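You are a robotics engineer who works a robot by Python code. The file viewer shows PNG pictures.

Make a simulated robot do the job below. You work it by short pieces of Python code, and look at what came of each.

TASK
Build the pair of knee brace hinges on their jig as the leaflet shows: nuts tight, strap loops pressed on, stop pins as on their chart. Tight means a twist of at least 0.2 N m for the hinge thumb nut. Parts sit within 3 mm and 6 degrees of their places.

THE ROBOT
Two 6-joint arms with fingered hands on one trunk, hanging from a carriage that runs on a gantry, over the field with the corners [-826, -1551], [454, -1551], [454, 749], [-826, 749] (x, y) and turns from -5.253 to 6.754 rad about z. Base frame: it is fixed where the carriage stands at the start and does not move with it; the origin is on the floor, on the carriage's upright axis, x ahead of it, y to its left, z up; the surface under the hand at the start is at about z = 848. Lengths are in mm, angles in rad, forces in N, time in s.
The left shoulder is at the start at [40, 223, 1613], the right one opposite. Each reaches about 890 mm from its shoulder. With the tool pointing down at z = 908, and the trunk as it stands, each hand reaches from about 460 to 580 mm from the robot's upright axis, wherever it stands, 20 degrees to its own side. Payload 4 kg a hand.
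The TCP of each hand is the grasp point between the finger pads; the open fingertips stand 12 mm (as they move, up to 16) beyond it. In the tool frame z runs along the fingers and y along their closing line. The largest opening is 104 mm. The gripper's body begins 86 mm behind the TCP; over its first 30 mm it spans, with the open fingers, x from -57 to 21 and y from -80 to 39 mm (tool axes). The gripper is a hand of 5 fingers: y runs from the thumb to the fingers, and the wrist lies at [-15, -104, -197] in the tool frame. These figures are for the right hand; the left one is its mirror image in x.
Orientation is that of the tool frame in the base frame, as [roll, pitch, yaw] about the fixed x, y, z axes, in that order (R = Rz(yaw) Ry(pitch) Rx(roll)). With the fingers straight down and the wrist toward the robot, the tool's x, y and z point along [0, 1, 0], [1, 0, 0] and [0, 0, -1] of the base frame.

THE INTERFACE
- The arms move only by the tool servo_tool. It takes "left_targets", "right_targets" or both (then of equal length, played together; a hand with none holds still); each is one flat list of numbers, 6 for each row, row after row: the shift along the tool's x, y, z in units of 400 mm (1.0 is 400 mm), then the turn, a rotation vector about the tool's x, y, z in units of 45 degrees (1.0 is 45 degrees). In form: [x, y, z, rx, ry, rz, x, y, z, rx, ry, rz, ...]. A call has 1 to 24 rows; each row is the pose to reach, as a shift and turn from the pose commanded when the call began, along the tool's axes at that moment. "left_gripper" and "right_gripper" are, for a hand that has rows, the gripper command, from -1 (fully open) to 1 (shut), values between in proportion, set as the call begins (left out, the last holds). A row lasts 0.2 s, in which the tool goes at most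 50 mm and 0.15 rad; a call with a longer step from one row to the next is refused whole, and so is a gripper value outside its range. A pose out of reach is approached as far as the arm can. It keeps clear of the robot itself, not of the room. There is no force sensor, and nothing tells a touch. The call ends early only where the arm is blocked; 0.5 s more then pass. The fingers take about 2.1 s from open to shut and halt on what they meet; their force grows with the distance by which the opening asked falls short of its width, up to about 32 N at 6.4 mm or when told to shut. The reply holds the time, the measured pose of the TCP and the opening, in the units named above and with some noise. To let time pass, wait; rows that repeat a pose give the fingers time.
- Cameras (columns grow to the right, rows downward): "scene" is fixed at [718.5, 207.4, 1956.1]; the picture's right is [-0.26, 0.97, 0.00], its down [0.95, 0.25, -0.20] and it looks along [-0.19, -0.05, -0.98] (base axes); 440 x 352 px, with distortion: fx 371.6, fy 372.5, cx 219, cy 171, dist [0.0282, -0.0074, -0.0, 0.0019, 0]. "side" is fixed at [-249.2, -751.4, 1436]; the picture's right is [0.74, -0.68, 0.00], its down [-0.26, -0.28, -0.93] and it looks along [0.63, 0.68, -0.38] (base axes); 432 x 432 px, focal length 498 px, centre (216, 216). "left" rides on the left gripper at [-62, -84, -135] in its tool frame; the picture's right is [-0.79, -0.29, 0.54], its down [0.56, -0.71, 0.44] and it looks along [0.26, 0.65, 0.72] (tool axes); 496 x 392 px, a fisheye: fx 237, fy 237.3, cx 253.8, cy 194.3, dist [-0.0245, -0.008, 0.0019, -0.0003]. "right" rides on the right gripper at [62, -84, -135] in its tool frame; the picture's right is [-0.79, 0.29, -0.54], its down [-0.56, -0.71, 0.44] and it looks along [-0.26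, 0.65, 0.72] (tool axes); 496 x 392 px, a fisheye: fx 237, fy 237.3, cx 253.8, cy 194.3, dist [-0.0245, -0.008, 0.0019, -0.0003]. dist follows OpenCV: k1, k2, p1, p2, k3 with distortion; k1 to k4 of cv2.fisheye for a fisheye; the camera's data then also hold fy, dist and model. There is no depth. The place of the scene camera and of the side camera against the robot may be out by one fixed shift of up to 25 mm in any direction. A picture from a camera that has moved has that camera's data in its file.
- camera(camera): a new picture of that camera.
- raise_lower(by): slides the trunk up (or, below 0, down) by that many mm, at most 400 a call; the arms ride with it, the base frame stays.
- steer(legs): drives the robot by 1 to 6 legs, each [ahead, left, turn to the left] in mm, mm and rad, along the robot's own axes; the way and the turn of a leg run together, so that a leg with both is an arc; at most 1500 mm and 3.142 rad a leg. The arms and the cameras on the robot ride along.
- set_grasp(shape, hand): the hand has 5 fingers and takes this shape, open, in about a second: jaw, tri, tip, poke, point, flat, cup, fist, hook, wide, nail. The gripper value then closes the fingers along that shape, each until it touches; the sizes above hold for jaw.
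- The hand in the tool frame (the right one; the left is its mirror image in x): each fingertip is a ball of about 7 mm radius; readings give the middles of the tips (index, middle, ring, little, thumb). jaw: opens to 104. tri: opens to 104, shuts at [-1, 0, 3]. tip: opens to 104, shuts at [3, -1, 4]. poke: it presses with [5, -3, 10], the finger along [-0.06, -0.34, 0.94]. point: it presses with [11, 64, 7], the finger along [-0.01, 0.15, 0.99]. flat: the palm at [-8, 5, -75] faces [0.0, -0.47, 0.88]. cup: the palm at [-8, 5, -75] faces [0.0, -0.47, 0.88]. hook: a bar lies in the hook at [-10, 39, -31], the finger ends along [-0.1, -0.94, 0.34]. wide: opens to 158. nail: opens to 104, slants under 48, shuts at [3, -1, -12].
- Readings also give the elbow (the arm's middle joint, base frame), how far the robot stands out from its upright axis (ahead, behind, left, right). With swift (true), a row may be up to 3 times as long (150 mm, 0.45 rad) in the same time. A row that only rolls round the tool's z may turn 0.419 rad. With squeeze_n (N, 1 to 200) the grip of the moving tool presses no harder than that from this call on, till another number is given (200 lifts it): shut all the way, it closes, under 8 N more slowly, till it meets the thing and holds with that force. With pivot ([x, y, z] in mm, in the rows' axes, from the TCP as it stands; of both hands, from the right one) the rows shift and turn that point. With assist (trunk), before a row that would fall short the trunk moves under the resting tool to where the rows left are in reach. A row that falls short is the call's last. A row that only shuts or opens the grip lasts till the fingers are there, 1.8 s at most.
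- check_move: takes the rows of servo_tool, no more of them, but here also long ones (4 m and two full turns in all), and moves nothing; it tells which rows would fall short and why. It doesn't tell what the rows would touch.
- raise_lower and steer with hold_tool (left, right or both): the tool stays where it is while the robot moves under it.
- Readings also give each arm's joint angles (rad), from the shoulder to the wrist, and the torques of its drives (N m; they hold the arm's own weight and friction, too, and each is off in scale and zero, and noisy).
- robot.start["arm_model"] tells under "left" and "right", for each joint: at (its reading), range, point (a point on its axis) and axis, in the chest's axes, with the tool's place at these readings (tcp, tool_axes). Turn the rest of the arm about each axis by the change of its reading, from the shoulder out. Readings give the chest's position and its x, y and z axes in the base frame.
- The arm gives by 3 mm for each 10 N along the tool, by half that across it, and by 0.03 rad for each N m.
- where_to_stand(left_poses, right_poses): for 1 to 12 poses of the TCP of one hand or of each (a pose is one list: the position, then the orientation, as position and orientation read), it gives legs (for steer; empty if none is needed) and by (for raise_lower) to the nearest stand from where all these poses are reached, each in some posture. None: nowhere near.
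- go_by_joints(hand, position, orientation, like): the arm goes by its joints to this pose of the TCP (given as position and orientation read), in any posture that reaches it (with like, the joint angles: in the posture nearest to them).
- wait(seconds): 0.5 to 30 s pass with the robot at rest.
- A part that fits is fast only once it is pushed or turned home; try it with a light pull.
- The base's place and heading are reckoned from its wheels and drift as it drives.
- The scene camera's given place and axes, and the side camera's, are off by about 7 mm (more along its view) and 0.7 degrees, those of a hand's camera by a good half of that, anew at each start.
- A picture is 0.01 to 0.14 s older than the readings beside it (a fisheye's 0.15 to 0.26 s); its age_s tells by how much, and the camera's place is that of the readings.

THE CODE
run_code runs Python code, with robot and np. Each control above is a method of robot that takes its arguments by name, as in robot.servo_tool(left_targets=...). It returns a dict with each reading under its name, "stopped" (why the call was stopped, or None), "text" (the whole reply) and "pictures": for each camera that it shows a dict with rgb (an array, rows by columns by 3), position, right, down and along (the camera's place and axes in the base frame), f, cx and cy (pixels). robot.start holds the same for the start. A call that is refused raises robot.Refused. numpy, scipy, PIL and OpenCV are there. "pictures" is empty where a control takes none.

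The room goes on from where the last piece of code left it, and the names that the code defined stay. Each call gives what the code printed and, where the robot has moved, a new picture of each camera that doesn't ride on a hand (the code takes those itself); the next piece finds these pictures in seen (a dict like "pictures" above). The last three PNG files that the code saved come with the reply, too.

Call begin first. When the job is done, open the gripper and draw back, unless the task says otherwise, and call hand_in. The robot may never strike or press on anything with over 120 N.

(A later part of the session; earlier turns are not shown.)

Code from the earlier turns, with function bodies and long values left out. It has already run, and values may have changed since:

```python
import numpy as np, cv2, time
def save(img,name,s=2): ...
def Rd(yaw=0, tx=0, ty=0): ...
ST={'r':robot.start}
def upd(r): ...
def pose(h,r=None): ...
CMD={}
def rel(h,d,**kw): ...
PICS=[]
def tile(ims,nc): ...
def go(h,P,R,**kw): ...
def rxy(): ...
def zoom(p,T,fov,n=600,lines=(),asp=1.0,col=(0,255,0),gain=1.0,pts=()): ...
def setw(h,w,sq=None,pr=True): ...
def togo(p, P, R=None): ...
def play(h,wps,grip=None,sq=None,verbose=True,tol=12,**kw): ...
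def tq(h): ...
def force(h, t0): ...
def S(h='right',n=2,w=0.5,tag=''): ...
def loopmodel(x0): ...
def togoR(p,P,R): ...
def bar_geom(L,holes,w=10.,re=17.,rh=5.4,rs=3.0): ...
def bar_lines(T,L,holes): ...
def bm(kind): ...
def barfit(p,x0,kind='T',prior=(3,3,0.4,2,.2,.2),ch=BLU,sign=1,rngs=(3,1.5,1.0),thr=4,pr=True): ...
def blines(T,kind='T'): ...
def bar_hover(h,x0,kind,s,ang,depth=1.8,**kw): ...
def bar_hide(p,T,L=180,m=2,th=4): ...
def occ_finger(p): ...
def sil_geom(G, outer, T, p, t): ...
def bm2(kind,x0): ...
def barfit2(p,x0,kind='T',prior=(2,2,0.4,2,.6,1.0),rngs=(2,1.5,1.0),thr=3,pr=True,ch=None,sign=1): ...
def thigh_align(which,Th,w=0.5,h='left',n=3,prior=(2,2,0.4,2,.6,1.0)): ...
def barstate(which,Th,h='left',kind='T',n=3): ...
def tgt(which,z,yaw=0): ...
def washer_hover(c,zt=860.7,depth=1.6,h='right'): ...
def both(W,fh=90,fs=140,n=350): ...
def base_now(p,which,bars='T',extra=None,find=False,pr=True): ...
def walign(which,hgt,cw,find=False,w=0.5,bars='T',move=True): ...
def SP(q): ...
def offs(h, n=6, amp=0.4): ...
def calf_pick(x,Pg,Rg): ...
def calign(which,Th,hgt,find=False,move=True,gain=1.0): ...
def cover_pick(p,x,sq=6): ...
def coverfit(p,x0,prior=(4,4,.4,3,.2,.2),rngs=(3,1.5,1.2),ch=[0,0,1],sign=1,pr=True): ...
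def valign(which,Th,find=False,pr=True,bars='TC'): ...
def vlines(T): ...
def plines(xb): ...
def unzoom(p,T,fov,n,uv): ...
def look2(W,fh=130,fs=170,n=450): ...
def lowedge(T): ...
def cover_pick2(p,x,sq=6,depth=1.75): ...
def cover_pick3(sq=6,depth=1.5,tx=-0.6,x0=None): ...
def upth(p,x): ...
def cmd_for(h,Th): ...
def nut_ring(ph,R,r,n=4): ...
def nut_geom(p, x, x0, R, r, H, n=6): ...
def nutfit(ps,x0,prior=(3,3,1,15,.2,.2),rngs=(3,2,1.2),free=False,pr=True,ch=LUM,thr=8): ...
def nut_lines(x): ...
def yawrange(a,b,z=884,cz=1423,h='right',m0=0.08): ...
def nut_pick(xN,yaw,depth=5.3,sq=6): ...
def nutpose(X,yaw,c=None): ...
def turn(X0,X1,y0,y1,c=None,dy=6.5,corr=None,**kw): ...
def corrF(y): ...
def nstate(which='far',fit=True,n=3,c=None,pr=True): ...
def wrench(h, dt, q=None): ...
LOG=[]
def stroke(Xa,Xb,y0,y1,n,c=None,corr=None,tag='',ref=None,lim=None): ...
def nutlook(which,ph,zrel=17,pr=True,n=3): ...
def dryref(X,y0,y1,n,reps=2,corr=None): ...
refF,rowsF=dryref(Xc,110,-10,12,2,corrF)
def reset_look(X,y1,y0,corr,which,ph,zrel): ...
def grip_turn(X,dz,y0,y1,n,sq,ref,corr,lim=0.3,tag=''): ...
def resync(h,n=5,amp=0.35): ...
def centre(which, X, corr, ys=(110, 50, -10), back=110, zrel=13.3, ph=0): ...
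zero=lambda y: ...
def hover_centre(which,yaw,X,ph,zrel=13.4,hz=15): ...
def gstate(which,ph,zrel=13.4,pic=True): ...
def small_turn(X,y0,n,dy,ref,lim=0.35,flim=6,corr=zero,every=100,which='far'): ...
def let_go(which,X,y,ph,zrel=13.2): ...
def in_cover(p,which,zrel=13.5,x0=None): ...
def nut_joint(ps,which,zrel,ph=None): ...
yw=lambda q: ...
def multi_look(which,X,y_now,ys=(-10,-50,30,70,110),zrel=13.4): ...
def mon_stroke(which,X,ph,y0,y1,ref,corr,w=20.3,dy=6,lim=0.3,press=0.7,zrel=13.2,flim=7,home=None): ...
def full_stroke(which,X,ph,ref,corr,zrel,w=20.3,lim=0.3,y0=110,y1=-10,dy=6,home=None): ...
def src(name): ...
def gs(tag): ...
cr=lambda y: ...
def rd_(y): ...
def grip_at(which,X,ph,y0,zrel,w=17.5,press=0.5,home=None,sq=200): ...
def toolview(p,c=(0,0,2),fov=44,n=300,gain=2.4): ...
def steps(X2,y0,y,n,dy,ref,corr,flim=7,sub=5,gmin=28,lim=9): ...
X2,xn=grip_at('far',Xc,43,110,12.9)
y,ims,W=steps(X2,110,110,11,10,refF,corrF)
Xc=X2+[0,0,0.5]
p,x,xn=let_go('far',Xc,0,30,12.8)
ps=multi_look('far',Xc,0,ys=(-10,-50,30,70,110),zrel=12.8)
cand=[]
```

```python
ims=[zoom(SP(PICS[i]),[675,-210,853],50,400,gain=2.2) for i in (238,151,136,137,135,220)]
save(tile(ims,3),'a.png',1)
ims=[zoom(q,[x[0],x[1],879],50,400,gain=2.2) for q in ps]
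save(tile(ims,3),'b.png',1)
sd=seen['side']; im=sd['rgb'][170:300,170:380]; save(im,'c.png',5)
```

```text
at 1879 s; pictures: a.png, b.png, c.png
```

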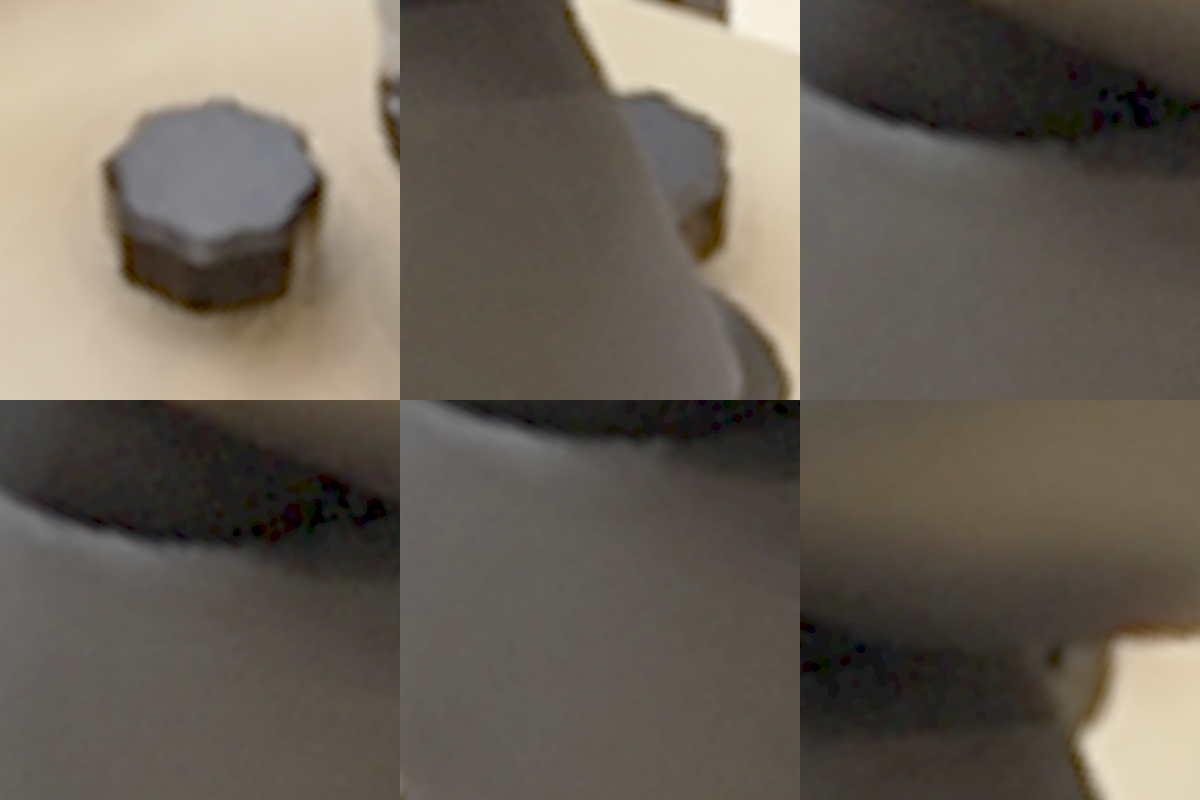

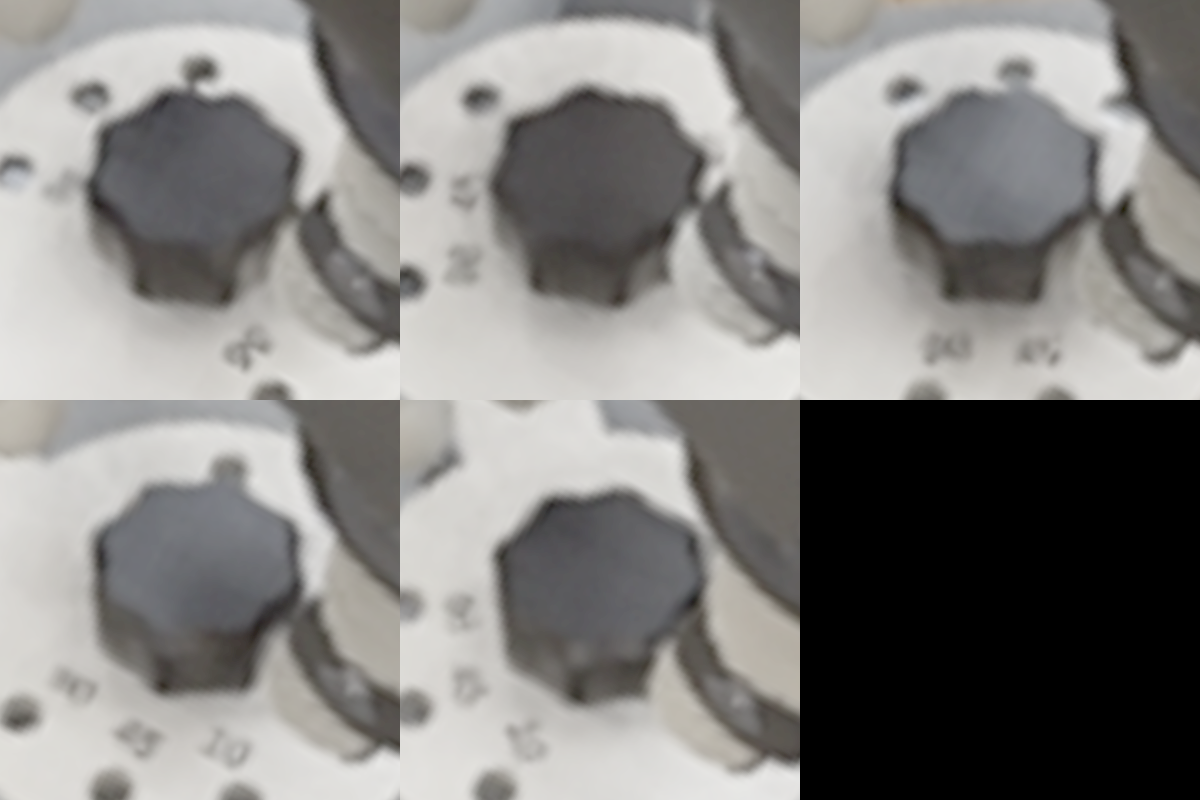

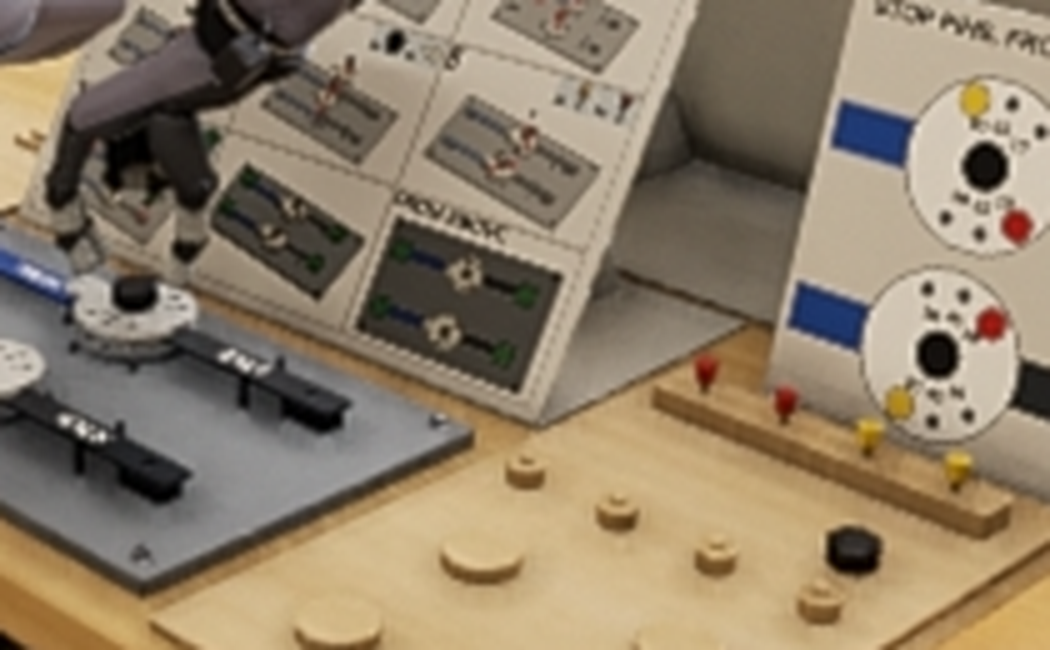

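```python
def phase_look(which,ph,zrel,n=2):
    v=[]
    for k in range(n):
        p,x,xn=nutlook(which,ph,zrel,pr=False); v.append([(xn[3]-x[3]+90-ph+22.5)%45-22.5+ph,xn[2]-x[2],*x[:2],x[3]])
        if k<n-1: rel('right',[0.3,0.3,0.2],verbose=False)
    return np.mean(v,0)
def tstroke(which,X,ph,y0,dyaw,ref,corr,w=None,sq=200,sub=7.5,zrel=12.8,press=0.5,home=None):
    resync('right'); X,x,xn=hover_centre(which,y0,X,ph,zrel); a=phase_look(which,ph,zrel)
    go('right',*nutpose(X+[0,0,3],y0),step=5,verbose=False); X2=X-[0,0,press]; go('right',*nutpose(X2,y0),step=1.5,verbose=False)
    setw('right',27,sq=200,pr=False)
    if w is None: play('right',[CMD['right']],grip=1,sq=sq,verbose=False); upd(robot.wait(seconds=0.5))
    else: setw('right',w,sq=sq,pr=False)
    def st(y):
        t=np.array(ST['r']['right_fingertips'])[[0,1,4]]; W=wrench('right',tq('right')-ref(y))[0]
        return 'gap %.1f w %.1f F %s Mz %.2f'%((t[0,1]+t[1,1])/2-t[2,1],ST['r']['right_width'],W[:3].round(1),W[5])
    s0=st(y0); cr=lambda y: corr(y)-corr(y0)
    turn(X2,X2,y0,y0-dyaw,dy=sub,corr=cr); s1=st(y0-dyaw)
    setw('right',38,sq=200,pr=False); rel('right',[0,0,15],step=5,verbose=False); XU=X2+[0,0,14]; turn(XU,XU,y0-dyaw,y0)
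    b=phase_look(which,(a[0]-dyaw/2)%45,zrel); d=(a[0]-b[0]+7)%45-7
    print('== w',w,'sq',sq,'|',s0,'|',s1,'| phase %.1f -> %.1f  turned %.1f of %.0f (mod 45)'%(a[0],b[0],d,dyaw),'h %.1f %.1f'%(a[1],b[1]),'cover',b[2:].round(1))
    return X,b[0]%45
Xc,phF=tstroke('far',Xc,16,110,30,refF,corrF,sq=5)
Xc,phF=tstroke('far',Xc,phF,110,30,refF,corrF,sq=10)
```

```text
resync [-0.08 -0.13 -0.62] [0.05 0.02 0.26]
nut-cover [ 0.19  0.   13.58] phase 16.5 res 0.12 n 30 cover [584.22 201.32 872.77  89.86   0.13   0.12]
e [ 0.24 -1.74  1.04]
nut-cover [ 0.16  0.14 13.52] phase 15.1 res 0.14 n 30 cover [583.73 201.52 872.05  89.91  -0.22  -0.08]
e [ 0.12 -0.48 -0.1 ]
== w None sq 5 | gap 28.1 w 8.6 F [-6.3 -0.4  6.6] Mz 0.25 | gap 28.2 w 8.0 F [-5.6  0.8  5. ] Mz -0.10 | phase 15.5 -> 20.9  turned -5.4 of 30 (mod 45) h 13.4 13.0 cover [585.2 200.7  89.9]
resync [-0.7   0.16  0.31] [ 0.05 -0.16 -0.2 ]
nut-cover [ 0.34 -0.01 12.58] phase 20.3 res 0.13 n 27 cover [585.68 200.28 872.08  89.96  -0.28  -0.06]
e [-0.39  1.22 -1.15]
nut-cover [ 0.32 -0.09 12.87] phase 21.4 res 0.13 n 31 cover [584.67 199.89 872.75  89.96  -0.11  -0.16]
e [0.9  0.24 0.48]
== w None sq 10 | gap 28.1 w 16.9 F [ 2.   0.3 -2.2] Mz 0.20 | gap 27.2 w 15.7 F [-1.3  1.1  0.3] Mz 0.02 | phase 21.4 -> 19.8  turned 1.6 of 30 (mod 45) h 13.0 12.7 cover [584.3 201.3  90. ]
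at 1915 s; pictures: scene, side
```

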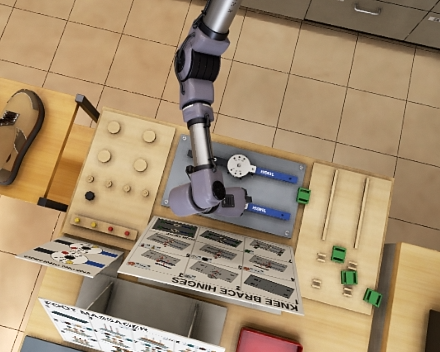

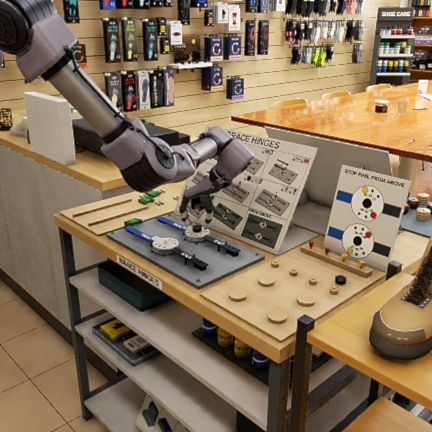

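```python
for n in ['aim','level_pose','pathok','ik','inchest','mv','look2','togo','balls','tipsT','Rd','shot','vcam']: src(n)
print(CMD['left'], rxy())
```

```text
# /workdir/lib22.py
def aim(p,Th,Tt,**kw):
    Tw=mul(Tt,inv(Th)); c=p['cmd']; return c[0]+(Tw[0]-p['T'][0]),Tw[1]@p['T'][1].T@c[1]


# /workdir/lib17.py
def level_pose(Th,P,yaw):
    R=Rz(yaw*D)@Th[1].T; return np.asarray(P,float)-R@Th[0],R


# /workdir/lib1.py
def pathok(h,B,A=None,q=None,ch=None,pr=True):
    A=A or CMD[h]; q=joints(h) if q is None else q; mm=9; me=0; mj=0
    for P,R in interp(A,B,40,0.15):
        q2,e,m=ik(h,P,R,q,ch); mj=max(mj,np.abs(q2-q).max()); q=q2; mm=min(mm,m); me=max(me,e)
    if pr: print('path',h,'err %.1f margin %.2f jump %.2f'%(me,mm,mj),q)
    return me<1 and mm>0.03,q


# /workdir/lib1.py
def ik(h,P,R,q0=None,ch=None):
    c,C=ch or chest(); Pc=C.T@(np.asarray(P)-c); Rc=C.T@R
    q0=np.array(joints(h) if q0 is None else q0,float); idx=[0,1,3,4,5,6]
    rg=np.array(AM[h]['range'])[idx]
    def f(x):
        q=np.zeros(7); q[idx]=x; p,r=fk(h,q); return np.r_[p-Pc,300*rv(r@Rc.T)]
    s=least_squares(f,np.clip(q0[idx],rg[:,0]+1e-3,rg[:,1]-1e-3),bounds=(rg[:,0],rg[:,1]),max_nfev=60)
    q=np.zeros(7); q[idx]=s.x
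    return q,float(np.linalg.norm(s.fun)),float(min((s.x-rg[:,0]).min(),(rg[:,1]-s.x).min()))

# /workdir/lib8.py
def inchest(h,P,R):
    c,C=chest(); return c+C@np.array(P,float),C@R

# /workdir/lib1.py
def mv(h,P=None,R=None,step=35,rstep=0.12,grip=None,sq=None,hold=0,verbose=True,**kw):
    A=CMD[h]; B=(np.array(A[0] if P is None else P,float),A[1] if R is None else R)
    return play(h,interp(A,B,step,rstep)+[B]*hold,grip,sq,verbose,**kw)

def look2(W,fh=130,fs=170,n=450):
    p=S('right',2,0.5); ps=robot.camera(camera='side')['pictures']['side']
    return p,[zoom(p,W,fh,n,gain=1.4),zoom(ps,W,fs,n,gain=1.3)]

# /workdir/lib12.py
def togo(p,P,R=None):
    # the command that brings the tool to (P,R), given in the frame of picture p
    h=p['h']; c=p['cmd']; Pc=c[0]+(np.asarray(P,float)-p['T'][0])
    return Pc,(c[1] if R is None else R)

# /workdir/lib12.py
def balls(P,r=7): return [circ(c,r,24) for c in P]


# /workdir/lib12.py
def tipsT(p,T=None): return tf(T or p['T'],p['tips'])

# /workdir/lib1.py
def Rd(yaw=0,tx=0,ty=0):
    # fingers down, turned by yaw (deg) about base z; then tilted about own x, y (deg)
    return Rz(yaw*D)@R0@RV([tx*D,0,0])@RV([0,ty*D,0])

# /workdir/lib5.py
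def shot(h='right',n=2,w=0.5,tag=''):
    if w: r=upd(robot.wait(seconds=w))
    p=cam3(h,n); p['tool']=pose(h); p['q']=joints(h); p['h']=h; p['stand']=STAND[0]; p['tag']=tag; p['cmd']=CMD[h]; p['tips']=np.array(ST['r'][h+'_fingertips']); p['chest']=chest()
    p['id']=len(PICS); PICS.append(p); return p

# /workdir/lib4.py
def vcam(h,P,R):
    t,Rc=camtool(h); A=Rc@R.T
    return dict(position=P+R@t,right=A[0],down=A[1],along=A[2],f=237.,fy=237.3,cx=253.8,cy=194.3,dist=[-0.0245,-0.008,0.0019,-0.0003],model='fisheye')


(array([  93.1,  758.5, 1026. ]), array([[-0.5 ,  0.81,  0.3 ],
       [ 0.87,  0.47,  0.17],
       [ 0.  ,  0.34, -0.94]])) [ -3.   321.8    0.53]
at 1915 s; pictures: none, as the robot has not moved
```

```python
resync('right'); Xc,x,xn=hover_centre('far',110,Xc,phF,12.8)
go('right',*nutpose(Xc+[0,0,3],110),step=5,verbose=False); X2=Xc-[0,0,0.5]; go('right',*nutpose(X2,110),step=1.5,verbose=False)
ims=[]
def snap(tag,w=0.5):
    p=S('right',1,w); t=np.array(ST['r']['right_fingertips'])[[0,1,4]]; W=wrench('right',tq('right')-refF(110))[0]
    print(tag,'gap %.1f w %.1f'%((t[0,1]+t[1,1])/2-t[2,1],ST['r']['right_width']),t.ravel().round(1).tolist(),'F',W[:3].round(1))
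    im=toolview(p,fov=60); cv2.putText(im,str(tag),(5,18),0,0.6,(255,0,0),2); ims.append(im)
setw('right',30,sq=200,pr=False); snap(30)
for w in (25,22,19,16):
    setw('right',w,sq=5,pr=False); snap(w); snap(w)
setw('right',38,sq=200,pr=False); snap('open')
save(tile(ims,4),'a.png',1)
```

```text
resync [-0.41 -0.6   0.38] [0.04 0.2  0.14]
nut-cover [ 0.14  0.09 12.62] phase 20.9 res 0.16 n 32 cover [585.67 201.03 872.3   90.06  -0.24  -0.12]
e [ 0.43 -1.36 -1.57]
nut-cover [ 0.24 -0.04 13.01] phase 20.6 res 0.17 n 31 cover [584.84 201.27 871.93  89.98  -0.28   0.05]
e [ 0.24 -0.13  1.  ]
30 gap 45.9 w 31.5 [8.1, 22.9, 4.4, -10.1, 22.7, 3.1, 0.2, -23.1, 2.7] F [ 0.8  1.4 -1.7]
25 gap 40.7 w 24.2 [6.8, 20.8, 3.6, -9.7, 19.3, 3.8, -0.1, -20.6, 2.9] F [ 1.5  0.6 -1.4]
25 gap 40.4 w 24.9 [6.8, 20.3, 3.5, -9.7, 19.3, 3.8, -0.1, -20.6, 2.9] F [ 1.   1.7 -2.5]
22 gap 34.0 w 18.3 [7.1, 17.4, 3.7, -9.6, 16.4, 3.2, -0.5, -17.1, 3.3] F [ 1.7  0.9 -0.9]
22 gap 34.5 w 18.3 [7.5, 18.3, 3.6, -9.6, 16.4, 3.2, -0.5, -17.1, 3.3] F [ 2.4  1.8 -0.6]
19 gap 37.7 w 18.5 [7.5, 18.3, 3.6, -9.9, 19.5, 4.2, -0.3, -18.8, 4.3] F [ 0.7  0.8 -1.4]
19 gap 37.7 w 18.5 [7.5, 18.3, 3.6, -9.9, 19.5, 4.2, -0.3, -18.8, 4.3] F [ 1.1  0.9 -1. ]
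16 gap 30.6 w 17.6 [7.1, 15.1, 4.0, -10.1, 14.6, 3.2, -1.0, -15.8, 2.4] F [ 1.   0.6 -2.6]
16 gap 30.6 w 17.6 [7.1, 15.1, 4.0, -10.1, 14.6, 3.2, -1.0, -15.8, 2.4] F [ 1.3  0.4 -1.9]
open gap 53.5 w 38.1 [8.1, 26.7, 4.2, -10.8, 26.1, 4.6, -1.0, -27.1, 2.5] F [ 0.9  1.6 -2.8]
at 1936 s; pictures: scene, side, a.png
```

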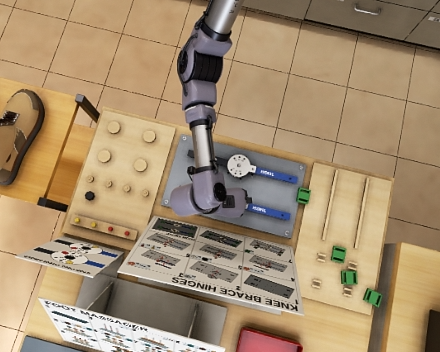

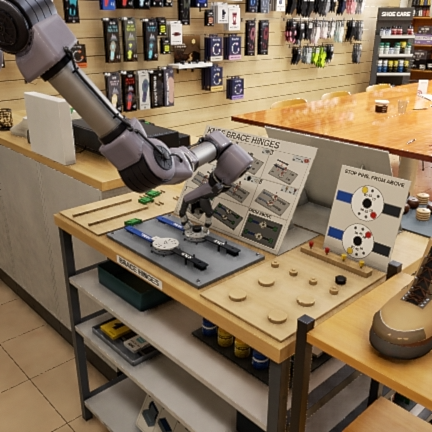

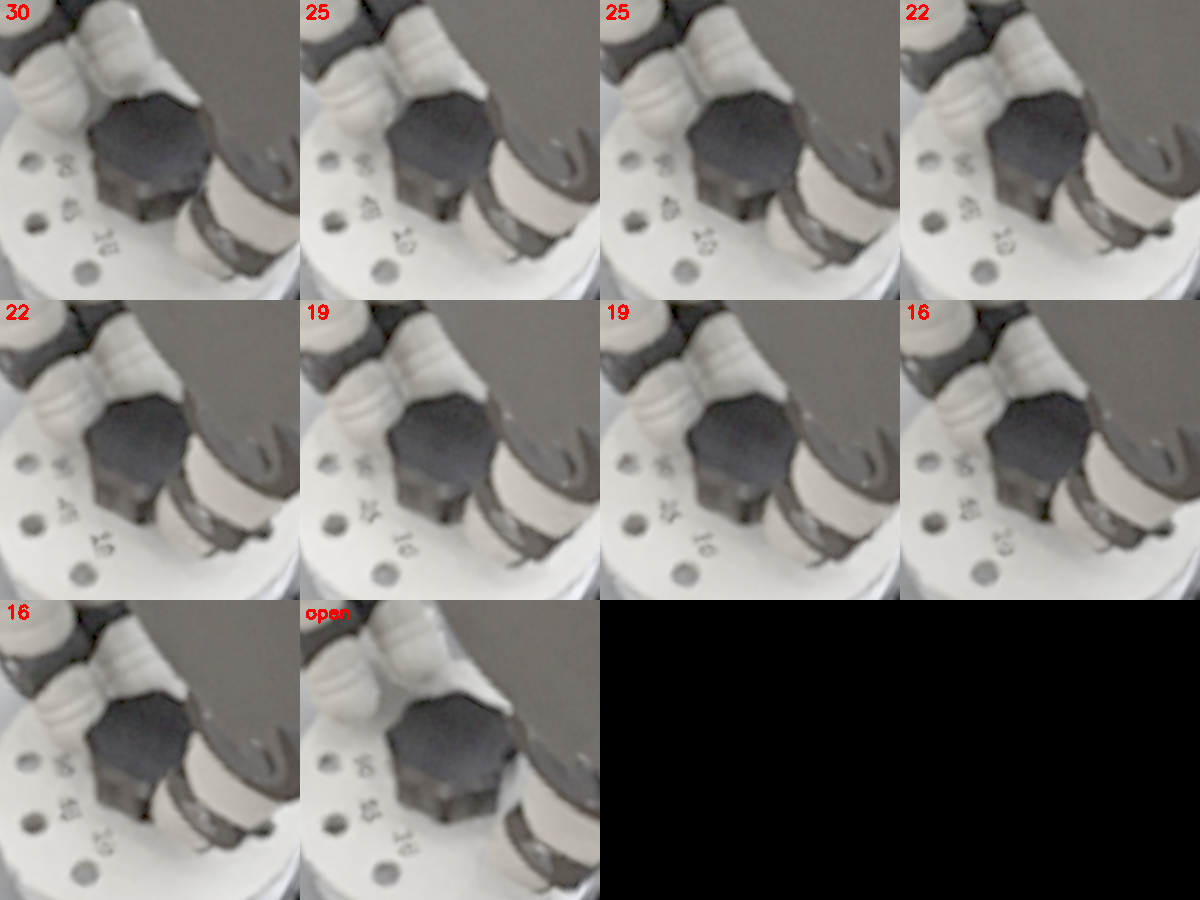

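```python
rel('right',[0,0,15],step=5,verbose=False)
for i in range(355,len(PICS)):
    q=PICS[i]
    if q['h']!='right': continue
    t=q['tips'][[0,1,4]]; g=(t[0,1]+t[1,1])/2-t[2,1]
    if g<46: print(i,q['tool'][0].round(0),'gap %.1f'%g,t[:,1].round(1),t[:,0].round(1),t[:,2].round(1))
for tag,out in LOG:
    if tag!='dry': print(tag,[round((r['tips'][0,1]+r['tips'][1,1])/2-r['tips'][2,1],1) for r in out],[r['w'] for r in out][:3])
src('nut_pick'); src('grip_turn')
```

```text
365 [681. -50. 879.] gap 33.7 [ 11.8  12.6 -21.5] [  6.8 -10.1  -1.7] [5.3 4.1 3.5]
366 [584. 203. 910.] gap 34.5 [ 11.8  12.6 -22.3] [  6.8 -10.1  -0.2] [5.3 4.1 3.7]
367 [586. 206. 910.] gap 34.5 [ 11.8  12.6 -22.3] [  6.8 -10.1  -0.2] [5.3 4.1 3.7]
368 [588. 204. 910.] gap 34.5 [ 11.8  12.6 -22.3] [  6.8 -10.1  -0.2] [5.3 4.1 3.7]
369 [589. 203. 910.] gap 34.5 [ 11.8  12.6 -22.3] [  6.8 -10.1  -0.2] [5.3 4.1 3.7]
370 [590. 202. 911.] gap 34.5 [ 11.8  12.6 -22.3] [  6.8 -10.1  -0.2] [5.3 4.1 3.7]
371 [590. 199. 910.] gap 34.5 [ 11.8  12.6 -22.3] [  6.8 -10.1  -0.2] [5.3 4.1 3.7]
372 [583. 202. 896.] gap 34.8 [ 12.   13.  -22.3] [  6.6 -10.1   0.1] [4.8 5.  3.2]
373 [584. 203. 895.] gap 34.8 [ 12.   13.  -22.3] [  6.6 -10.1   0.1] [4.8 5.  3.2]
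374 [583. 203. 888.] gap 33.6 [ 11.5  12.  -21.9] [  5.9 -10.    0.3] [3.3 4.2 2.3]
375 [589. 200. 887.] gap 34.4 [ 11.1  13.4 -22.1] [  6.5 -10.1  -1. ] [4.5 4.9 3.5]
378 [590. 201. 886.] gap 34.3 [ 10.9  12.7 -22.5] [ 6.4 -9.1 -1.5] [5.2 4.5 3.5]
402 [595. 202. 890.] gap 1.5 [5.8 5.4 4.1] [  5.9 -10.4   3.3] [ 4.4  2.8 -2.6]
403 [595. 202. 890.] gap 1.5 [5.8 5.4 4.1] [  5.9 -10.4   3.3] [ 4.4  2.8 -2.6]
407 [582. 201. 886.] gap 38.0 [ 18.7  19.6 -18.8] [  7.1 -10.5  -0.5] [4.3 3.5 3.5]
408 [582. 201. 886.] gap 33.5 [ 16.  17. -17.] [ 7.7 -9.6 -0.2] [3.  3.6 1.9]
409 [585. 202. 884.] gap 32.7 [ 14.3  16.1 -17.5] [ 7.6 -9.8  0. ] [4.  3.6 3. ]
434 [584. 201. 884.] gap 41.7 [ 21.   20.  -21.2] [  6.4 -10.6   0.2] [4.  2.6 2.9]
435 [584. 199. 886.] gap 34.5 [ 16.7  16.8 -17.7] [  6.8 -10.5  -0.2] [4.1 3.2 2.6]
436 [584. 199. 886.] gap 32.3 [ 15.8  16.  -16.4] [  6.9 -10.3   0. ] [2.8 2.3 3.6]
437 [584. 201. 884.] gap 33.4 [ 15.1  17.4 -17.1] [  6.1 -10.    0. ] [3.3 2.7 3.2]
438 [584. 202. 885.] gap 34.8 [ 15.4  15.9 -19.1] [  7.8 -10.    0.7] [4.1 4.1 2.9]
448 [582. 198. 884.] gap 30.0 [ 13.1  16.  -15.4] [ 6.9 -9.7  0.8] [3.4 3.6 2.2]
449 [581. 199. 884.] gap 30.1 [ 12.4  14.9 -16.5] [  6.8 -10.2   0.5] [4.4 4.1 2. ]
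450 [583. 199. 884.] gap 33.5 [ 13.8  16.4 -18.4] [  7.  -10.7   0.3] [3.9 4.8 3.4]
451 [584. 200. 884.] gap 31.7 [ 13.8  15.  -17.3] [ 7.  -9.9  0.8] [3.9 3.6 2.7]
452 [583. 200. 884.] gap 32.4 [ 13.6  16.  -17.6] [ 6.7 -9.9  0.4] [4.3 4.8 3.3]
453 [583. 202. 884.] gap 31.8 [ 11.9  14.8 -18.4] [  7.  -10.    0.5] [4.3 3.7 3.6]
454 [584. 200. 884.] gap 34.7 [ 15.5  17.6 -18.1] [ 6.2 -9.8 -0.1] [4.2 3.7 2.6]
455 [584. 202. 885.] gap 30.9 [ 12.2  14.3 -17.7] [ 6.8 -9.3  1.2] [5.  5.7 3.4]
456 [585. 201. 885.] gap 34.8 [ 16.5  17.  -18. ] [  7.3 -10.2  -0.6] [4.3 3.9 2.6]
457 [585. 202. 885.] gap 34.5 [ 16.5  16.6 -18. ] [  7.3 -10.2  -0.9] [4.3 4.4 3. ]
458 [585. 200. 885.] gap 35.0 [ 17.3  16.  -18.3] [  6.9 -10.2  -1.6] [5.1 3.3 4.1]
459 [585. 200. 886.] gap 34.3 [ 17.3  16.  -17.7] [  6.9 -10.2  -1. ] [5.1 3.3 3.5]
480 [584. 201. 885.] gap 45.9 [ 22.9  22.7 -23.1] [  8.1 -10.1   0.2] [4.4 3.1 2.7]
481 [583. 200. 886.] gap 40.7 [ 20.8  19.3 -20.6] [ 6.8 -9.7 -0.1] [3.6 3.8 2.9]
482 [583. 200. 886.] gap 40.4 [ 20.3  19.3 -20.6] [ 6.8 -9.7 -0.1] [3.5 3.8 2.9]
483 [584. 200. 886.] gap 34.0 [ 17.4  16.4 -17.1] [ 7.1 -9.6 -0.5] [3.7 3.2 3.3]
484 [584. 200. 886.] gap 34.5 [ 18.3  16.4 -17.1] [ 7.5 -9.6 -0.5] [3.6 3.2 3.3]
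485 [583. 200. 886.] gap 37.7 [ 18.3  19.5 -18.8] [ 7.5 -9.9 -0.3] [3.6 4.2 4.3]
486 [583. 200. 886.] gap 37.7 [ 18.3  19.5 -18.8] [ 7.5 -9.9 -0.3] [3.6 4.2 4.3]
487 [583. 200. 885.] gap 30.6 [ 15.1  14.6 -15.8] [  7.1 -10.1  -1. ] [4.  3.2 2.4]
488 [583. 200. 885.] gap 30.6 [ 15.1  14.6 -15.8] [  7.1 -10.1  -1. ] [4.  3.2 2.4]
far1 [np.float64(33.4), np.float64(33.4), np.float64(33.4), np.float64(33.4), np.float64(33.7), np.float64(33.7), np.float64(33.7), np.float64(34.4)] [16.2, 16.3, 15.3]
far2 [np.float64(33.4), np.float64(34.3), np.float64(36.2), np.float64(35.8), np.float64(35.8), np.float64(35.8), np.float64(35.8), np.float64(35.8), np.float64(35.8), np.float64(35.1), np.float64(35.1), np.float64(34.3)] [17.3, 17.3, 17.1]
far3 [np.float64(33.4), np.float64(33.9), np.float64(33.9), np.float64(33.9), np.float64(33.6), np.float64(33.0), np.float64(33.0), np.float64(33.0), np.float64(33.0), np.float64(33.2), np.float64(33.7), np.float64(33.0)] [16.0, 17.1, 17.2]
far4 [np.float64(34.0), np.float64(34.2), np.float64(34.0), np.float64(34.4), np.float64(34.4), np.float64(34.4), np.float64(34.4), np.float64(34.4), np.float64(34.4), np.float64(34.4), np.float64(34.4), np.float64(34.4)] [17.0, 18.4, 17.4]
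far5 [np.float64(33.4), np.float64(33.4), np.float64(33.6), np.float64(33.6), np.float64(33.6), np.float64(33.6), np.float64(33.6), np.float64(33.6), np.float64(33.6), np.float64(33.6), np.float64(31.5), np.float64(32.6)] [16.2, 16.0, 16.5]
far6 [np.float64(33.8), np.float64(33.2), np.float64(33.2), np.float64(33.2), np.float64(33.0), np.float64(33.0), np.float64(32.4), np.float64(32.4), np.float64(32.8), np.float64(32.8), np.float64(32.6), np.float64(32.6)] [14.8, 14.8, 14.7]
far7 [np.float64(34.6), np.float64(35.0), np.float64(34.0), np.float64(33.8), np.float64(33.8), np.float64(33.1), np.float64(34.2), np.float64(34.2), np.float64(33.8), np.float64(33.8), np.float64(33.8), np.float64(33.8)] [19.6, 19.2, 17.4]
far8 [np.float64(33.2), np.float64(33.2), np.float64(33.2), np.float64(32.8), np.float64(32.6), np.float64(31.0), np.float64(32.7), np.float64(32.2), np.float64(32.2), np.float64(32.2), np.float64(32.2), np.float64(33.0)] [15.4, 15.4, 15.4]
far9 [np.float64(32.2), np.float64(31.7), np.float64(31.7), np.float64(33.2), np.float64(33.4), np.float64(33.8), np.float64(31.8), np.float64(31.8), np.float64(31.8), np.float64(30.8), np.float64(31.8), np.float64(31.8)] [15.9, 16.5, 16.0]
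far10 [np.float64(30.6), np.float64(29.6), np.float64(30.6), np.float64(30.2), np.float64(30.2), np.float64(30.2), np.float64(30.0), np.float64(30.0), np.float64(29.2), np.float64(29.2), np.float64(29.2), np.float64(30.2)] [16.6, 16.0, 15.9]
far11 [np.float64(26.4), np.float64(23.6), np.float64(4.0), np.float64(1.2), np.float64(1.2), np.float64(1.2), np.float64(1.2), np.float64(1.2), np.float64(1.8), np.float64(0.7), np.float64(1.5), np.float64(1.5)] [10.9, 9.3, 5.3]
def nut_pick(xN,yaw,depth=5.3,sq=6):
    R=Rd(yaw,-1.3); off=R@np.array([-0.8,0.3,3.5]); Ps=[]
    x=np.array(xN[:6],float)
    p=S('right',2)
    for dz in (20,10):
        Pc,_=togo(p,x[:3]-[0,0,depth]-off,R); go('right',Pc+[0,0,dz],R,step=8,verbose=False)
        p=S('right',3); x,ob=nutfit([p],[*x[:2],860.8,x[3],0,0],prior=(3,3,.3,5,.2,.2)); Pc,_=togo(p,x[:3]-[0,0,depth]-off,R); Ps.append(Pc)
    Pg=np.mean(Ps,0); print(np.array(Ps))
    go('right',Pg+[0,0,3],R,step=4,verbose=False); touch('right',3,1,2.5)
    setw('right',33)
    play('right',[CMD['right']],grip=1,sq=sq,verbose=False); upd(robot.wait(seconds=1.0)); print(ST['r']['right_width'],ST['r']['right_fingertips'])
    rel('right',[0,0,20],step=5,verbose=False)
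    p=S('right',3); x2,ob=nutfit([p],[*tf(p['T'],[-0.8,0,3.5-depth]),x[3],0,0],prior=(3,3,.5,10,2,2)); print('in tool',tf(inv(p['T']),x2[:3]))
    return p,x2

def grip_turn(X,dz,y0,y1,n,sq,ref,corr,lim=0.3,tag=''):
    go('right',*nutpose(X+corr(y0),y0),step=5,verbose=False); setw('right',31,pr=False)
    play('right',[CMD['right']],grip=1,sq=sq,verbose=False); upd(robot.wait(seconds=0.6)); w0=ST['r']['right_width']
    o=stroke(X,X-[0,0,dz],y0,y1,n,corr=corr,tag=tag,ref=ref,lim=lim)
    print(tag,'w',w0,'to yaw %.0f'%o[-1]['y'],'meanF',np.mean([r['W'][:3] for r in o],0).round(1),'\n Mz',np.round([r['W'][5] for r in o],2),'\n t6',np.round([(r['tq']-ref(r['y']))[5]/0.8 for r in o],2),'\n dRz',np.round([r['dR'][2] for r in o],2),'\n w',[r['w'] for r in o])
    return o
at 1937 s; pictures: scene, side
```

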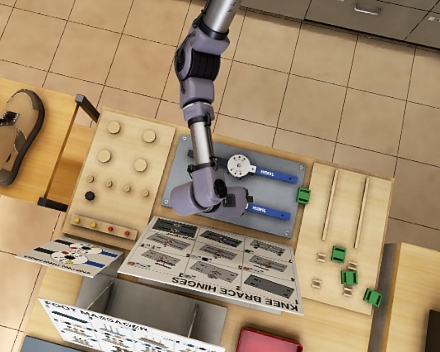

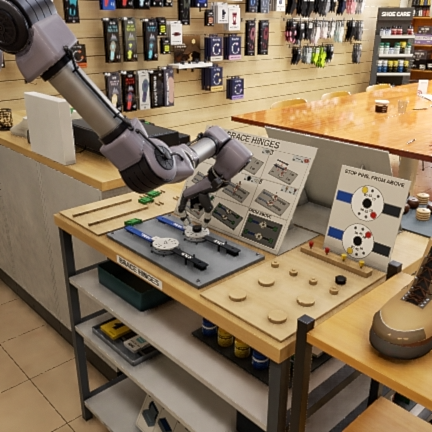

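```python
rel('right',[0,0,6],step=5,verbose=False); resync('right')
p,x,xn=nutlook('far',20,12.8)
setw('right',3,sq=200)
R=Rd(110,-1.3); ctr=np.array([-2,1.5,11.0]); Pt=np.array([x[0],x[1],x[2]+12.8])-R@ctr
Pc,_=togo(p,Pt,R); go('right',Pc+[0,0,4],R,step=3,verbose=False)
hist=[];t0s=[]
for k in range(22):
    rel('right',[0,0,-0.7],verbose=False); t0s.append(tq('right')); t0=np.mean(t0s[:3],0); F=force('right',t0); t=np.array(ST['r']['right_fingertips'])[[0,1,4]]
    print('cmd %.1f read %.1f'%(CMD['right'][0][2]-Pc[2],pose('right')[0][2]-Pc[2]),'F',F.round(1),'tipz',t[:,2].round(1))
    if F[2]>15: break
p=S('right',2); print(p['T'][0]-Pt)
save(toolview(p,c=(0,0,10),fov=70,n=600),'a.png',1)
go('right',Pc+[0,0,8],R,step=3,verbose=False)
```

```text
resync [0.27 0.46 0.55] [-0.16 -0.17 -0.12]
nut-cover [ 0.39  0.06 12.62] phase 22.9 res 0.14 n 32 cover [583.65 200.93 872.4   90.57  -0.31  -0.06]
right w 4.2 idx [6.2 9.2 4.8] mid [-9.9  7.8  4. ] thumb [-0.4 -9.5  3.5]
cmd 3.3 read 2.4 F [0. 0. 0.] tipz [4.  4.  3.5]
cmd 2.6 read 2.4 F [-0.   0.2 -0.2] tipz [4.  4.  3.5]
cmd 1.9 read 2.1 F [-0.3 -0.1  1.9] tipz [4.  4.  3.5]
cmd 1.2 read 1.1 F [ 1.3 -1.6  0.3] tipz [2.8 2.9 1.2]
cmd 0.5 read 1.1 F [ 1.6 -1.5  0.1] tipz [3.1 2.9 1.2]
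cmd -0.2 read 0.9 F [ 1.2 -2.9  3.1] tipz [3.1 2.9 1.2]
cmd -0.9 read 0.9 F [ 0.5 -1.8  3.5] tipz [3.1 2.9 1.2]
cmd -1.6 read 1.0 F [ 0.4 -2.9  5.2] tipz [3.1 2.9 3. ]
cmd -2.3 read 0.7 F [-0.5 -3.8  7.2] tipz [3.1 2.9 3. ]
cmd -3.0 read 0.8 F [ 0.7 -3.2  7.3] tipz [3.1 2.9 3. ]
cmd -3.7 read 0.7 F [-0.1 -3.7 11.4] tipz [1.8 2.9 3. ]
cmd -4.4 read 0.8 F [-0.6 -2.6 10.4] tipz [3.1 2.9 1.7]
cmd -5.1 read 1.7 F [-1.5 -0.7 11.4] tipz [1.4 2.5 2.1]
cmd -5.8 read 1.6 F [-1.8 -1.2 13. ] tipz [1.4 1.7 1.6]
cmd -6.5 read 1.3 F [-2.6 -1.4 14.6] tipz [1.4 1.7 2.1]
cmd -7.2 read 1.1 F [-1.2 -3.  14.3] tipz [1.4 0.7 2.6]
cmd -7.9 read 0.9 F [-2.9 -3.5 17.9] tipz [1.2 2.  2. ]
[ 5.02 -0.44  0.61]
at 1956 s; pictures: scene, side, a.png
```

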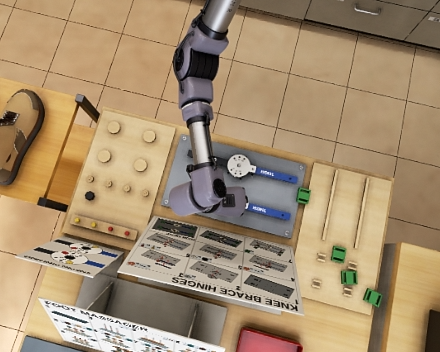

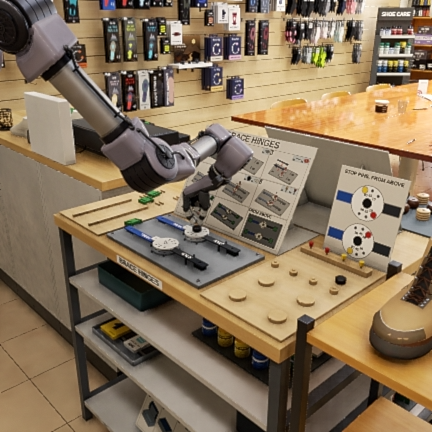

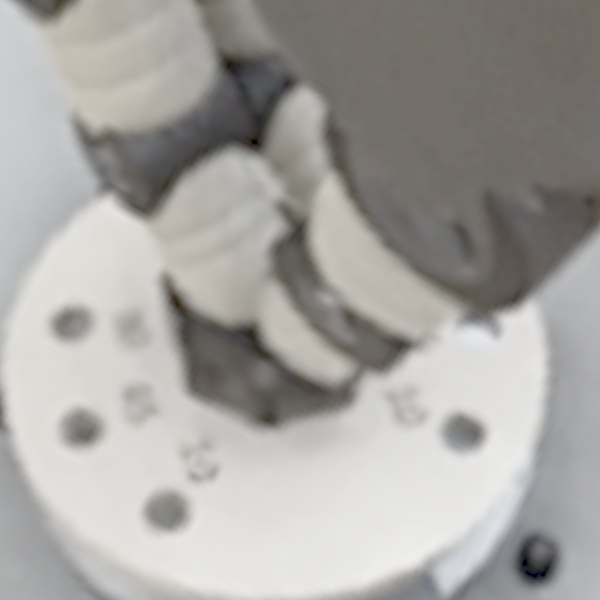

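```python
setw('right',38,sq=200,pr=False)
last=None
for i in range(0,365):
    q=PICS[i]
    if 'tips' not in q: continue
    t=q['tips'][[0,1,4]]; g=(t[0,1]+t[1,1])/2-t[2,1]; key=(q['h'],round(g/1.5))
    if key!=last: print(i,q['h'],q['tool'][0].round(0),'gap %.1f'%g,t[:,1].round(1),t[:,2].round(1),q['tag'])
    last=key
```

```text
.  -64. 1077.] gap 35.8 [ 23.9  -3.9 -25.8] [-11.9 -46.7 -12.8] 
48 right [542. 194. 929.] gap 117.1 [ 57.4  59.2 -58.8] [2.6 3.8 2. ] 
68 right [542. 192. 863.] gap 109.1 [ 54.1  53.6 -55.2] [4.3 4.1 3.1] 
69 right [543. 192. 864.] gap 95.0 [ 45.5  44.7 -49.9] [3.3 3.8 1.8] 
70 right [542. 193. 867.] gap 85.0 [ 42.   42.6 -42.7] [3.8 4.1 3.6] 
71 right [542. 193. 896.] gap 118.5 [ 57.4  59.2 -60.2] [2.2 3.3 1. ] 
72 right [543. 199. 895.] gap 96.4 [ 45.3  50.  -48.8] [6.6 3.7 3.3] 
73 right [542. 199. 867.] gap 101.2 [ 50.4  50.  -51. ] [4.4 3.7 2.1] 
75 right [542. 201. 864.] gap 101.3 [ 50.4  50.2 -51. ] [4.4 4.2 2.1] 
80 right [542. 199. 864.] gap 101.0 [ 50.4  50.1 -50.8] [4.4 4.2 3.4] 
81 right [542. 199. 864.] gap 90.1 [ 44.2  45.5 -45.2] [4.5 3.4 3.1] 
82 right [543. 199. 864.] gap 76.9 [ 36.7  37.7 -39.7] [4.5 4.  3.7] 
83 right [544. 199. 871.] gap 68.0 [ 27.3  37.6 -35.5] [3.4 3.8 3.3] 
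84 right [542. 199. 902.] gap 105.2 [ 52.3  52.6 -52.8] [4.9 3.5 3.1] 
86 right [543. 207. 904.] gap 73.2 [ 48.3  -4.1 -51.1] [  3.4 -47.1   2.5] 
88 right [551. 212. 864.] gap 66.5 [ 44.8  -4.2 -46.2] [  4.  -46.9   3.6] 
89 right [551. 212. 864.] gap 57.7 [ 38.2  -2.6 -39.9] [  4.2 -55.4   2.7] 
98 right [440. -97. 911.] gap 69.2 [ 46.7  -3.4 -47.5] [  4.3 -47.1   4.3] 
99 right [500. -62. 934.] gap 50.2 [ 24.4  25.1 -25.5] [4.1 4.  2.7] 
104 right [507. -38. 868.] gap 37.0 [ 17.9  18.  -19. ] [4.1 3.9 3.4] 
106 right [504. -38. 870.] gap 16.1 [ 8.2  7.5 -8.3] [3.9 4.3 1.9] 
107 right [505. -37. 881.] gap 14.1 [ 8.2  6.1 -6.9] [3.9 3.8 2.2] 
112 right [582. 202. 871.] gap 12.6 [ 6.3  4.5 -7.2] [4.6 4.  2.3] 
113 right [560. 153. 915.] gap 45.1 [ 21.4  22.2 -23.3] [3.1 4.2 2.9] 
116 right [ 446. -208.  878.] gap 37.1 [ 18.5  17.8 -19. ] [3.6 4.  3. ] 
117 right [ 446. -208.  878.] gap 16.2 [  5.    6.5 -10.5] [4.8 4.5 3. ] 
118 right [ 559. -125.  915.] gap 14.3 [ 5.   6.5 -8.6] [4.8 4.5 1.9] 
122 right [471. 202. 871.] gap 13.9 [ 4.2  6.5 -8.6] [4.  4.5 1.9] 
123 right [471. 202. 871.] gap 16.0 [  4.9   6.5 -10.3] [3.  4.5 1.9] 
124 right [474. 202. 871.] gap 18.8 [  7.2   8.1 -11.1] [2.4 4.3 2. ] 
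125 right [473. 203. 870.] gap 26.3 [  9.4  11.8 -15.7] [3.1 4.2 1.9] 
126 right [473. 203. 871.] gap 38.2 [ 17.6  16.2 -21.3] [3.9 4.2 2.5] 
127 right [475. 202. 872.] gap 47.8 [ 22.2  22.8 -25.3] [4.7 4.2 2.6] 
128 right [588. 235. 905.] gap 55.4 [ 27.1  27.5 -28.1] [3.8 4.  3.1] 
134 right [ 616. -137.  883.] gap 42.0 [ 28.4  -4.1 -29.9] [-12.1 -47.2 -12.3] 
136 right [ 620. -142.  843.] gap 40.8 [ 28.4  -4.1 -28.7] [-12.1 -47.2 -12.9] 
137 right [ 620. -142.  843.] gap 30.5 [ 19.4  -3.8 -22.7] [-12.5 -53.6 -13.7] 
145 right [582. 164. 899.] gap 42.1 [ 27.8  -3.8 -30.1] [-12.3 -46.8 -13.3] 
148 right [ 680. -146.  859.] gap 5.7 [ 2.2 -4.2 -6.7] [-12.5 -49.9 -12.5] 
149 right [ 678. -142.  880.] gap 42.2 [ 28.7  -4.1 -29.9] [-12.2 -46.6 -13.2] 
151 right [ 678. -144.  843.] gap 41.1 [ 26.6  -4.1 -29.9] [-12.7 -46.6 -13.2] 
152 right [ 676. -144.  859.] gap 30.1 [ 18.8  -3.  -22.2] [-12.3 -57.3 -13.1] 
159 right [520. 140. 924.] gap 41.8 [ 28.2  -4.3 -29.9] [-11.3 -48.5 -13. ] 
160 left [545. 439. 924.] gap 84.6 [ 41.5  42.1 -42.8] [4.5 3.6 3.4] 
165 left [571. 410. 907.] gap 64.0 [ 31.8  31.7 -32.3] [3.1 3.3 2.8] 
167 left [579. 402. 865.] gap 66.3 [ 31.8  31.7 -34.6] [3.1 3.3 3.1] 
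168 left [578. 402. 896.] gap 47.6 [ 19.2  19.  -28.5] [4.5 4.5 3.2] 
169 left [647. 538. 898.] gap 46.5 [ 19.2  17.3 -28.2] [4.5 4.  3.4] 
172 left [652. 536. 902.] gap 56.9 [ 28.6  27.6 -28.8] [4.3 4.2 2.9] 
176 left [489. 529. 904.] gap 45.6 [ 22.6  23.  -22.8] [3.7 4.5 3.2] 
178 left [490. 531. 863.] gap 46.3 [ 22.6  23.  -23.5] [3.7 4.5 3.5] 
179 left [489. 533. 868.] gap 30.6 [ 13.2  13.3 -17.3] [3.8 4.  2.9] 
192 left [586. 277. 894.] gap 46.0 [ 21.9  24.3 -22.9] [4.2 4.  2.9] 
196 left [435. 532. 873.] gap 30.9 [ 15.4  14.5 -15.9] [4.  4.3 3.4] 
198 left [474. 279. 896.] gap 30.3 [ 14.9  14.5 -15.6] [3.9 4.3 2.9] 
201 left [472. 277. 882.] gap 30.9 [ 15.1  14.1 -16.3] [3.2 3.4 2.6] 
202 left [473. 278. 878.] gap 30.0 [ 15.1  12.9 -16. ] [3.2 3.4 2.6] 
203 left [473. 276. 873.] gap 31.0 [ 15.1  13.9 -16.5] [3.2 4.1 3.1] 
206 left [474. 275. 894.] gap 45.8 [ 22.1  22.5 -23.5] [4.6 4.5 3.4] 
207 right [623. -53. 894.] gap 60.6 [ 30.2  29.2 -30.9] [3.8 4.  2.6] 
209 right [622. -52. 864.] gap 54.1 [ 26.5  26.4 -27.7] [4.8 4.  2.9] 
210 right [623. -52. 864.] gap 31.0 [ 13.7  14.7 -16.8] [3.  3.5 2.5] 
211 right [623. -52. 864.] gap 30.6 [ 12.8  14.7 -16.8] [2.6 3.5 2.5] 
212 right [623. -52. 864.] gap 32.1 [ 13.7  14.7 -17.9] [2.7 3.5 2.4] 
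213 right [623. -52. 863.] gap 37.7 [ 17.9  19.5 -19. ] [2.5 4.2 3. ] 
214 right [623. -52. 863.] gap 41.4 [ 20.   21.5 -20.6] [4.1 4.1 3.2] 
215 right [613. -91. 903.] gap 57.0 [ 28.2  28.  -28.9] [4.5 3.5 2.9] 
216 right [612. -98. 903.] gap 0.1 [-1.2 -4.1 -2.7] [  3.2 -47.3 -41.2] 
217 right [640. -76. 880.] gap 41.9 [ 27.9  -4.1 -30. ] [-11.9 -46.9 -12.8] 
221 right [643. -77. 849.] gap 30.2 [ 16.9  -2.7 -23.1] [-11.  -56.  -13.1] 
230 right [588. 179. 896.] gap 40.3 [ 27.4  -4.1 -28.7] [-12.  -49.  -12.7] 
235 right [ 622. -232.  857.] gap 37.0 [ 25.3  -4.  -26.4] [-11.6 -47.9 -12.5] 
236 right [ 622. -232.  857.] gap 33.0 [ 22.7  -4.  -23.7] [-11.8 -47.9 -13.8] 
237 right [ 622. -232.  857.] gap 29.5 [ 20.7  -4.  -21.2] [-11.8 -47.7 -13. ] 
238 right [ 622. -233.  857.] gap 29.1 [ 19.2  -2.6 -20.8] [-11.4 -56.8 -12.6] 
246 right [474. 193. 863.] gap 29.7 [ 17.8  -2.6 -22.1] [-13.1 -56.8 -13.1] 
248 right [473. 179. 896.] gap 39.5 [ 26.3  -3.8 -28.3] [-11.2 -47.9 -12.8] 
249 right [545. 553. 904.] gap 45.3 [ 22.3  22.3 -23. ] [3.9 4.4 2.7] 
252 right [545. 553. 873.] gap 30.4 [ 14.7  14.1 -16. ] [3.8 3.  2.8] 
262 right [586. 134. 870.] gap 28.2 [ 14.7  12.8 -14.5] [3.8 3.3 2.2] 
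263 right [588. 133. 900.] gap 46.5 [ 23.4  22.5 -23.6] [4.1 3.6 3.1] 
267 right [594. 550. 871.] gap 29.4 [ 13.3  14.5 -15.5] [5.  4.3 2.2] 
272 right [475. 132. 879.] gap 31.4 [ 13.3  13.8 -17.8] [5.  4.4 3.1] 
274 right [475. 132. 873.] gap 30.3 [ 13.2  14.1 -16.7] [4.3 4.  3.1] 
275 right [475. 133. 874.] gap 13.0 [ 5.2  9.2 -5.8] [2.  1.9 0.5] 
276 right [474. 133. 900.] gap 44.8 [ 22.2  22.5 -22.4] [3.3 4.2 2.8] 
278 right [449. -98. 899.] gap 95.1 [ 46.3  47.4 -48.3] [3.7 3.7 2.6] 
282 right [450. -91. 863.] gap 77.7 [ 37.7  37.2 -40.2] [4.1 4.9 2.8] 
292 right [588. 198. 872.] gap 64.5 [ 32.1  30.9 -33. ] [3.6 3.6 3.2] 
293 right [588. 168. 901.] gap 95.2 [ 46.9  46.6 -48.5] [4.3 3.7 2.3] 
298 right [ 545. -209.  862.] gap 78.0 [ 37.4  38.1 -40.2] [4.4 3.8 2.3] 
307 right [472. 201. 873.] gap 71.1 [ 34.2  36.2 -35.9] [3.4 4.1 3. ] 
308 right [475. 171. 904.] gap 94.9 [ 46.9  47.8 -47.6] [3.9 3.8 3. ] 
312 right [475. 199. 876.] gap 89.3 [ 43.1  44.3 -45.6] [4.1 4.2 3.1] 
314 right [475. 199. 876.] gap 94.6 [ 45.8  46.2 -48.6] [4.5 3.2 3.1] 
318 right [475. 198. 876.] gap 71.2 [ 32.8  35.5 -37.1] [3.4 4.  3.2] 
320 right [473. 201. 881.] gap 35.5 [ 10.3  13.  -23.9] [3.3 4.2 3.3] 
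321 right [465. 199. 888.] gap 14.2 [  4.4   3.8 -10.1] [5.2 5.1 4.3] 
322 right [460. 201. 893.] gap 7.1 [ 4.1 -2.1 -6.1] [5.8 3.  1.7] 
326 right [ 521. -118.  923.] gap 6.5 [ 2.6 -1.5 -6. ] [4.5 4.2 2.9] 
329 right [538. -81. 874.] gap 20.2 [ 10.    9.7 -10.4] [4.7 3.8 2.5] 
330 right [538. -80. 875.] gap 25.8 [ 12.1  13.1 -13.2] [3.6 3.8 3.3] 
331 right [538. -82. 876.] gap 31.7 [ 14.7  16.9 -15.9] [4.5 3.9 3.6] 
332 right [546. -81. 879.] gap 39.4 [ 19.2  19.3 -20.1] [4.  3.2 3.4] 
336 right [548. -97. 899.] gap 94.9 [ 46.8  47.2 -47.9] [4.4 3.3 2.6] 
342 right [532. -92. 863.] gap 76.2 [ 34.9  34.5 -41.5] [3.5 4.3 3.4] 
344 right [534. -92. 864.] gap 93.7 [ 46.3  47.6 -46.7] [3.7 3.9 2.9] 
348 right [534. -93. 864.] gap 77.8 [ 38.6  39.2 -38.9] [4.2 4.4 2.6] 
355 right [472. 200. 875.] gap 70.7 [ 36.1  36.7 -34.3] [4.6 2.7 2.7] 
356 right [472. 200. 875.] gap 92.3 [ 46.   45.7 -46.5] [3.7 4.  2.4] 
358 right [670. -74. 904.] gap 57.6 [ 28.   28.2 -29.5] [4.1 3.8 2.8]
at 1958 s; pictures: scene, side
```

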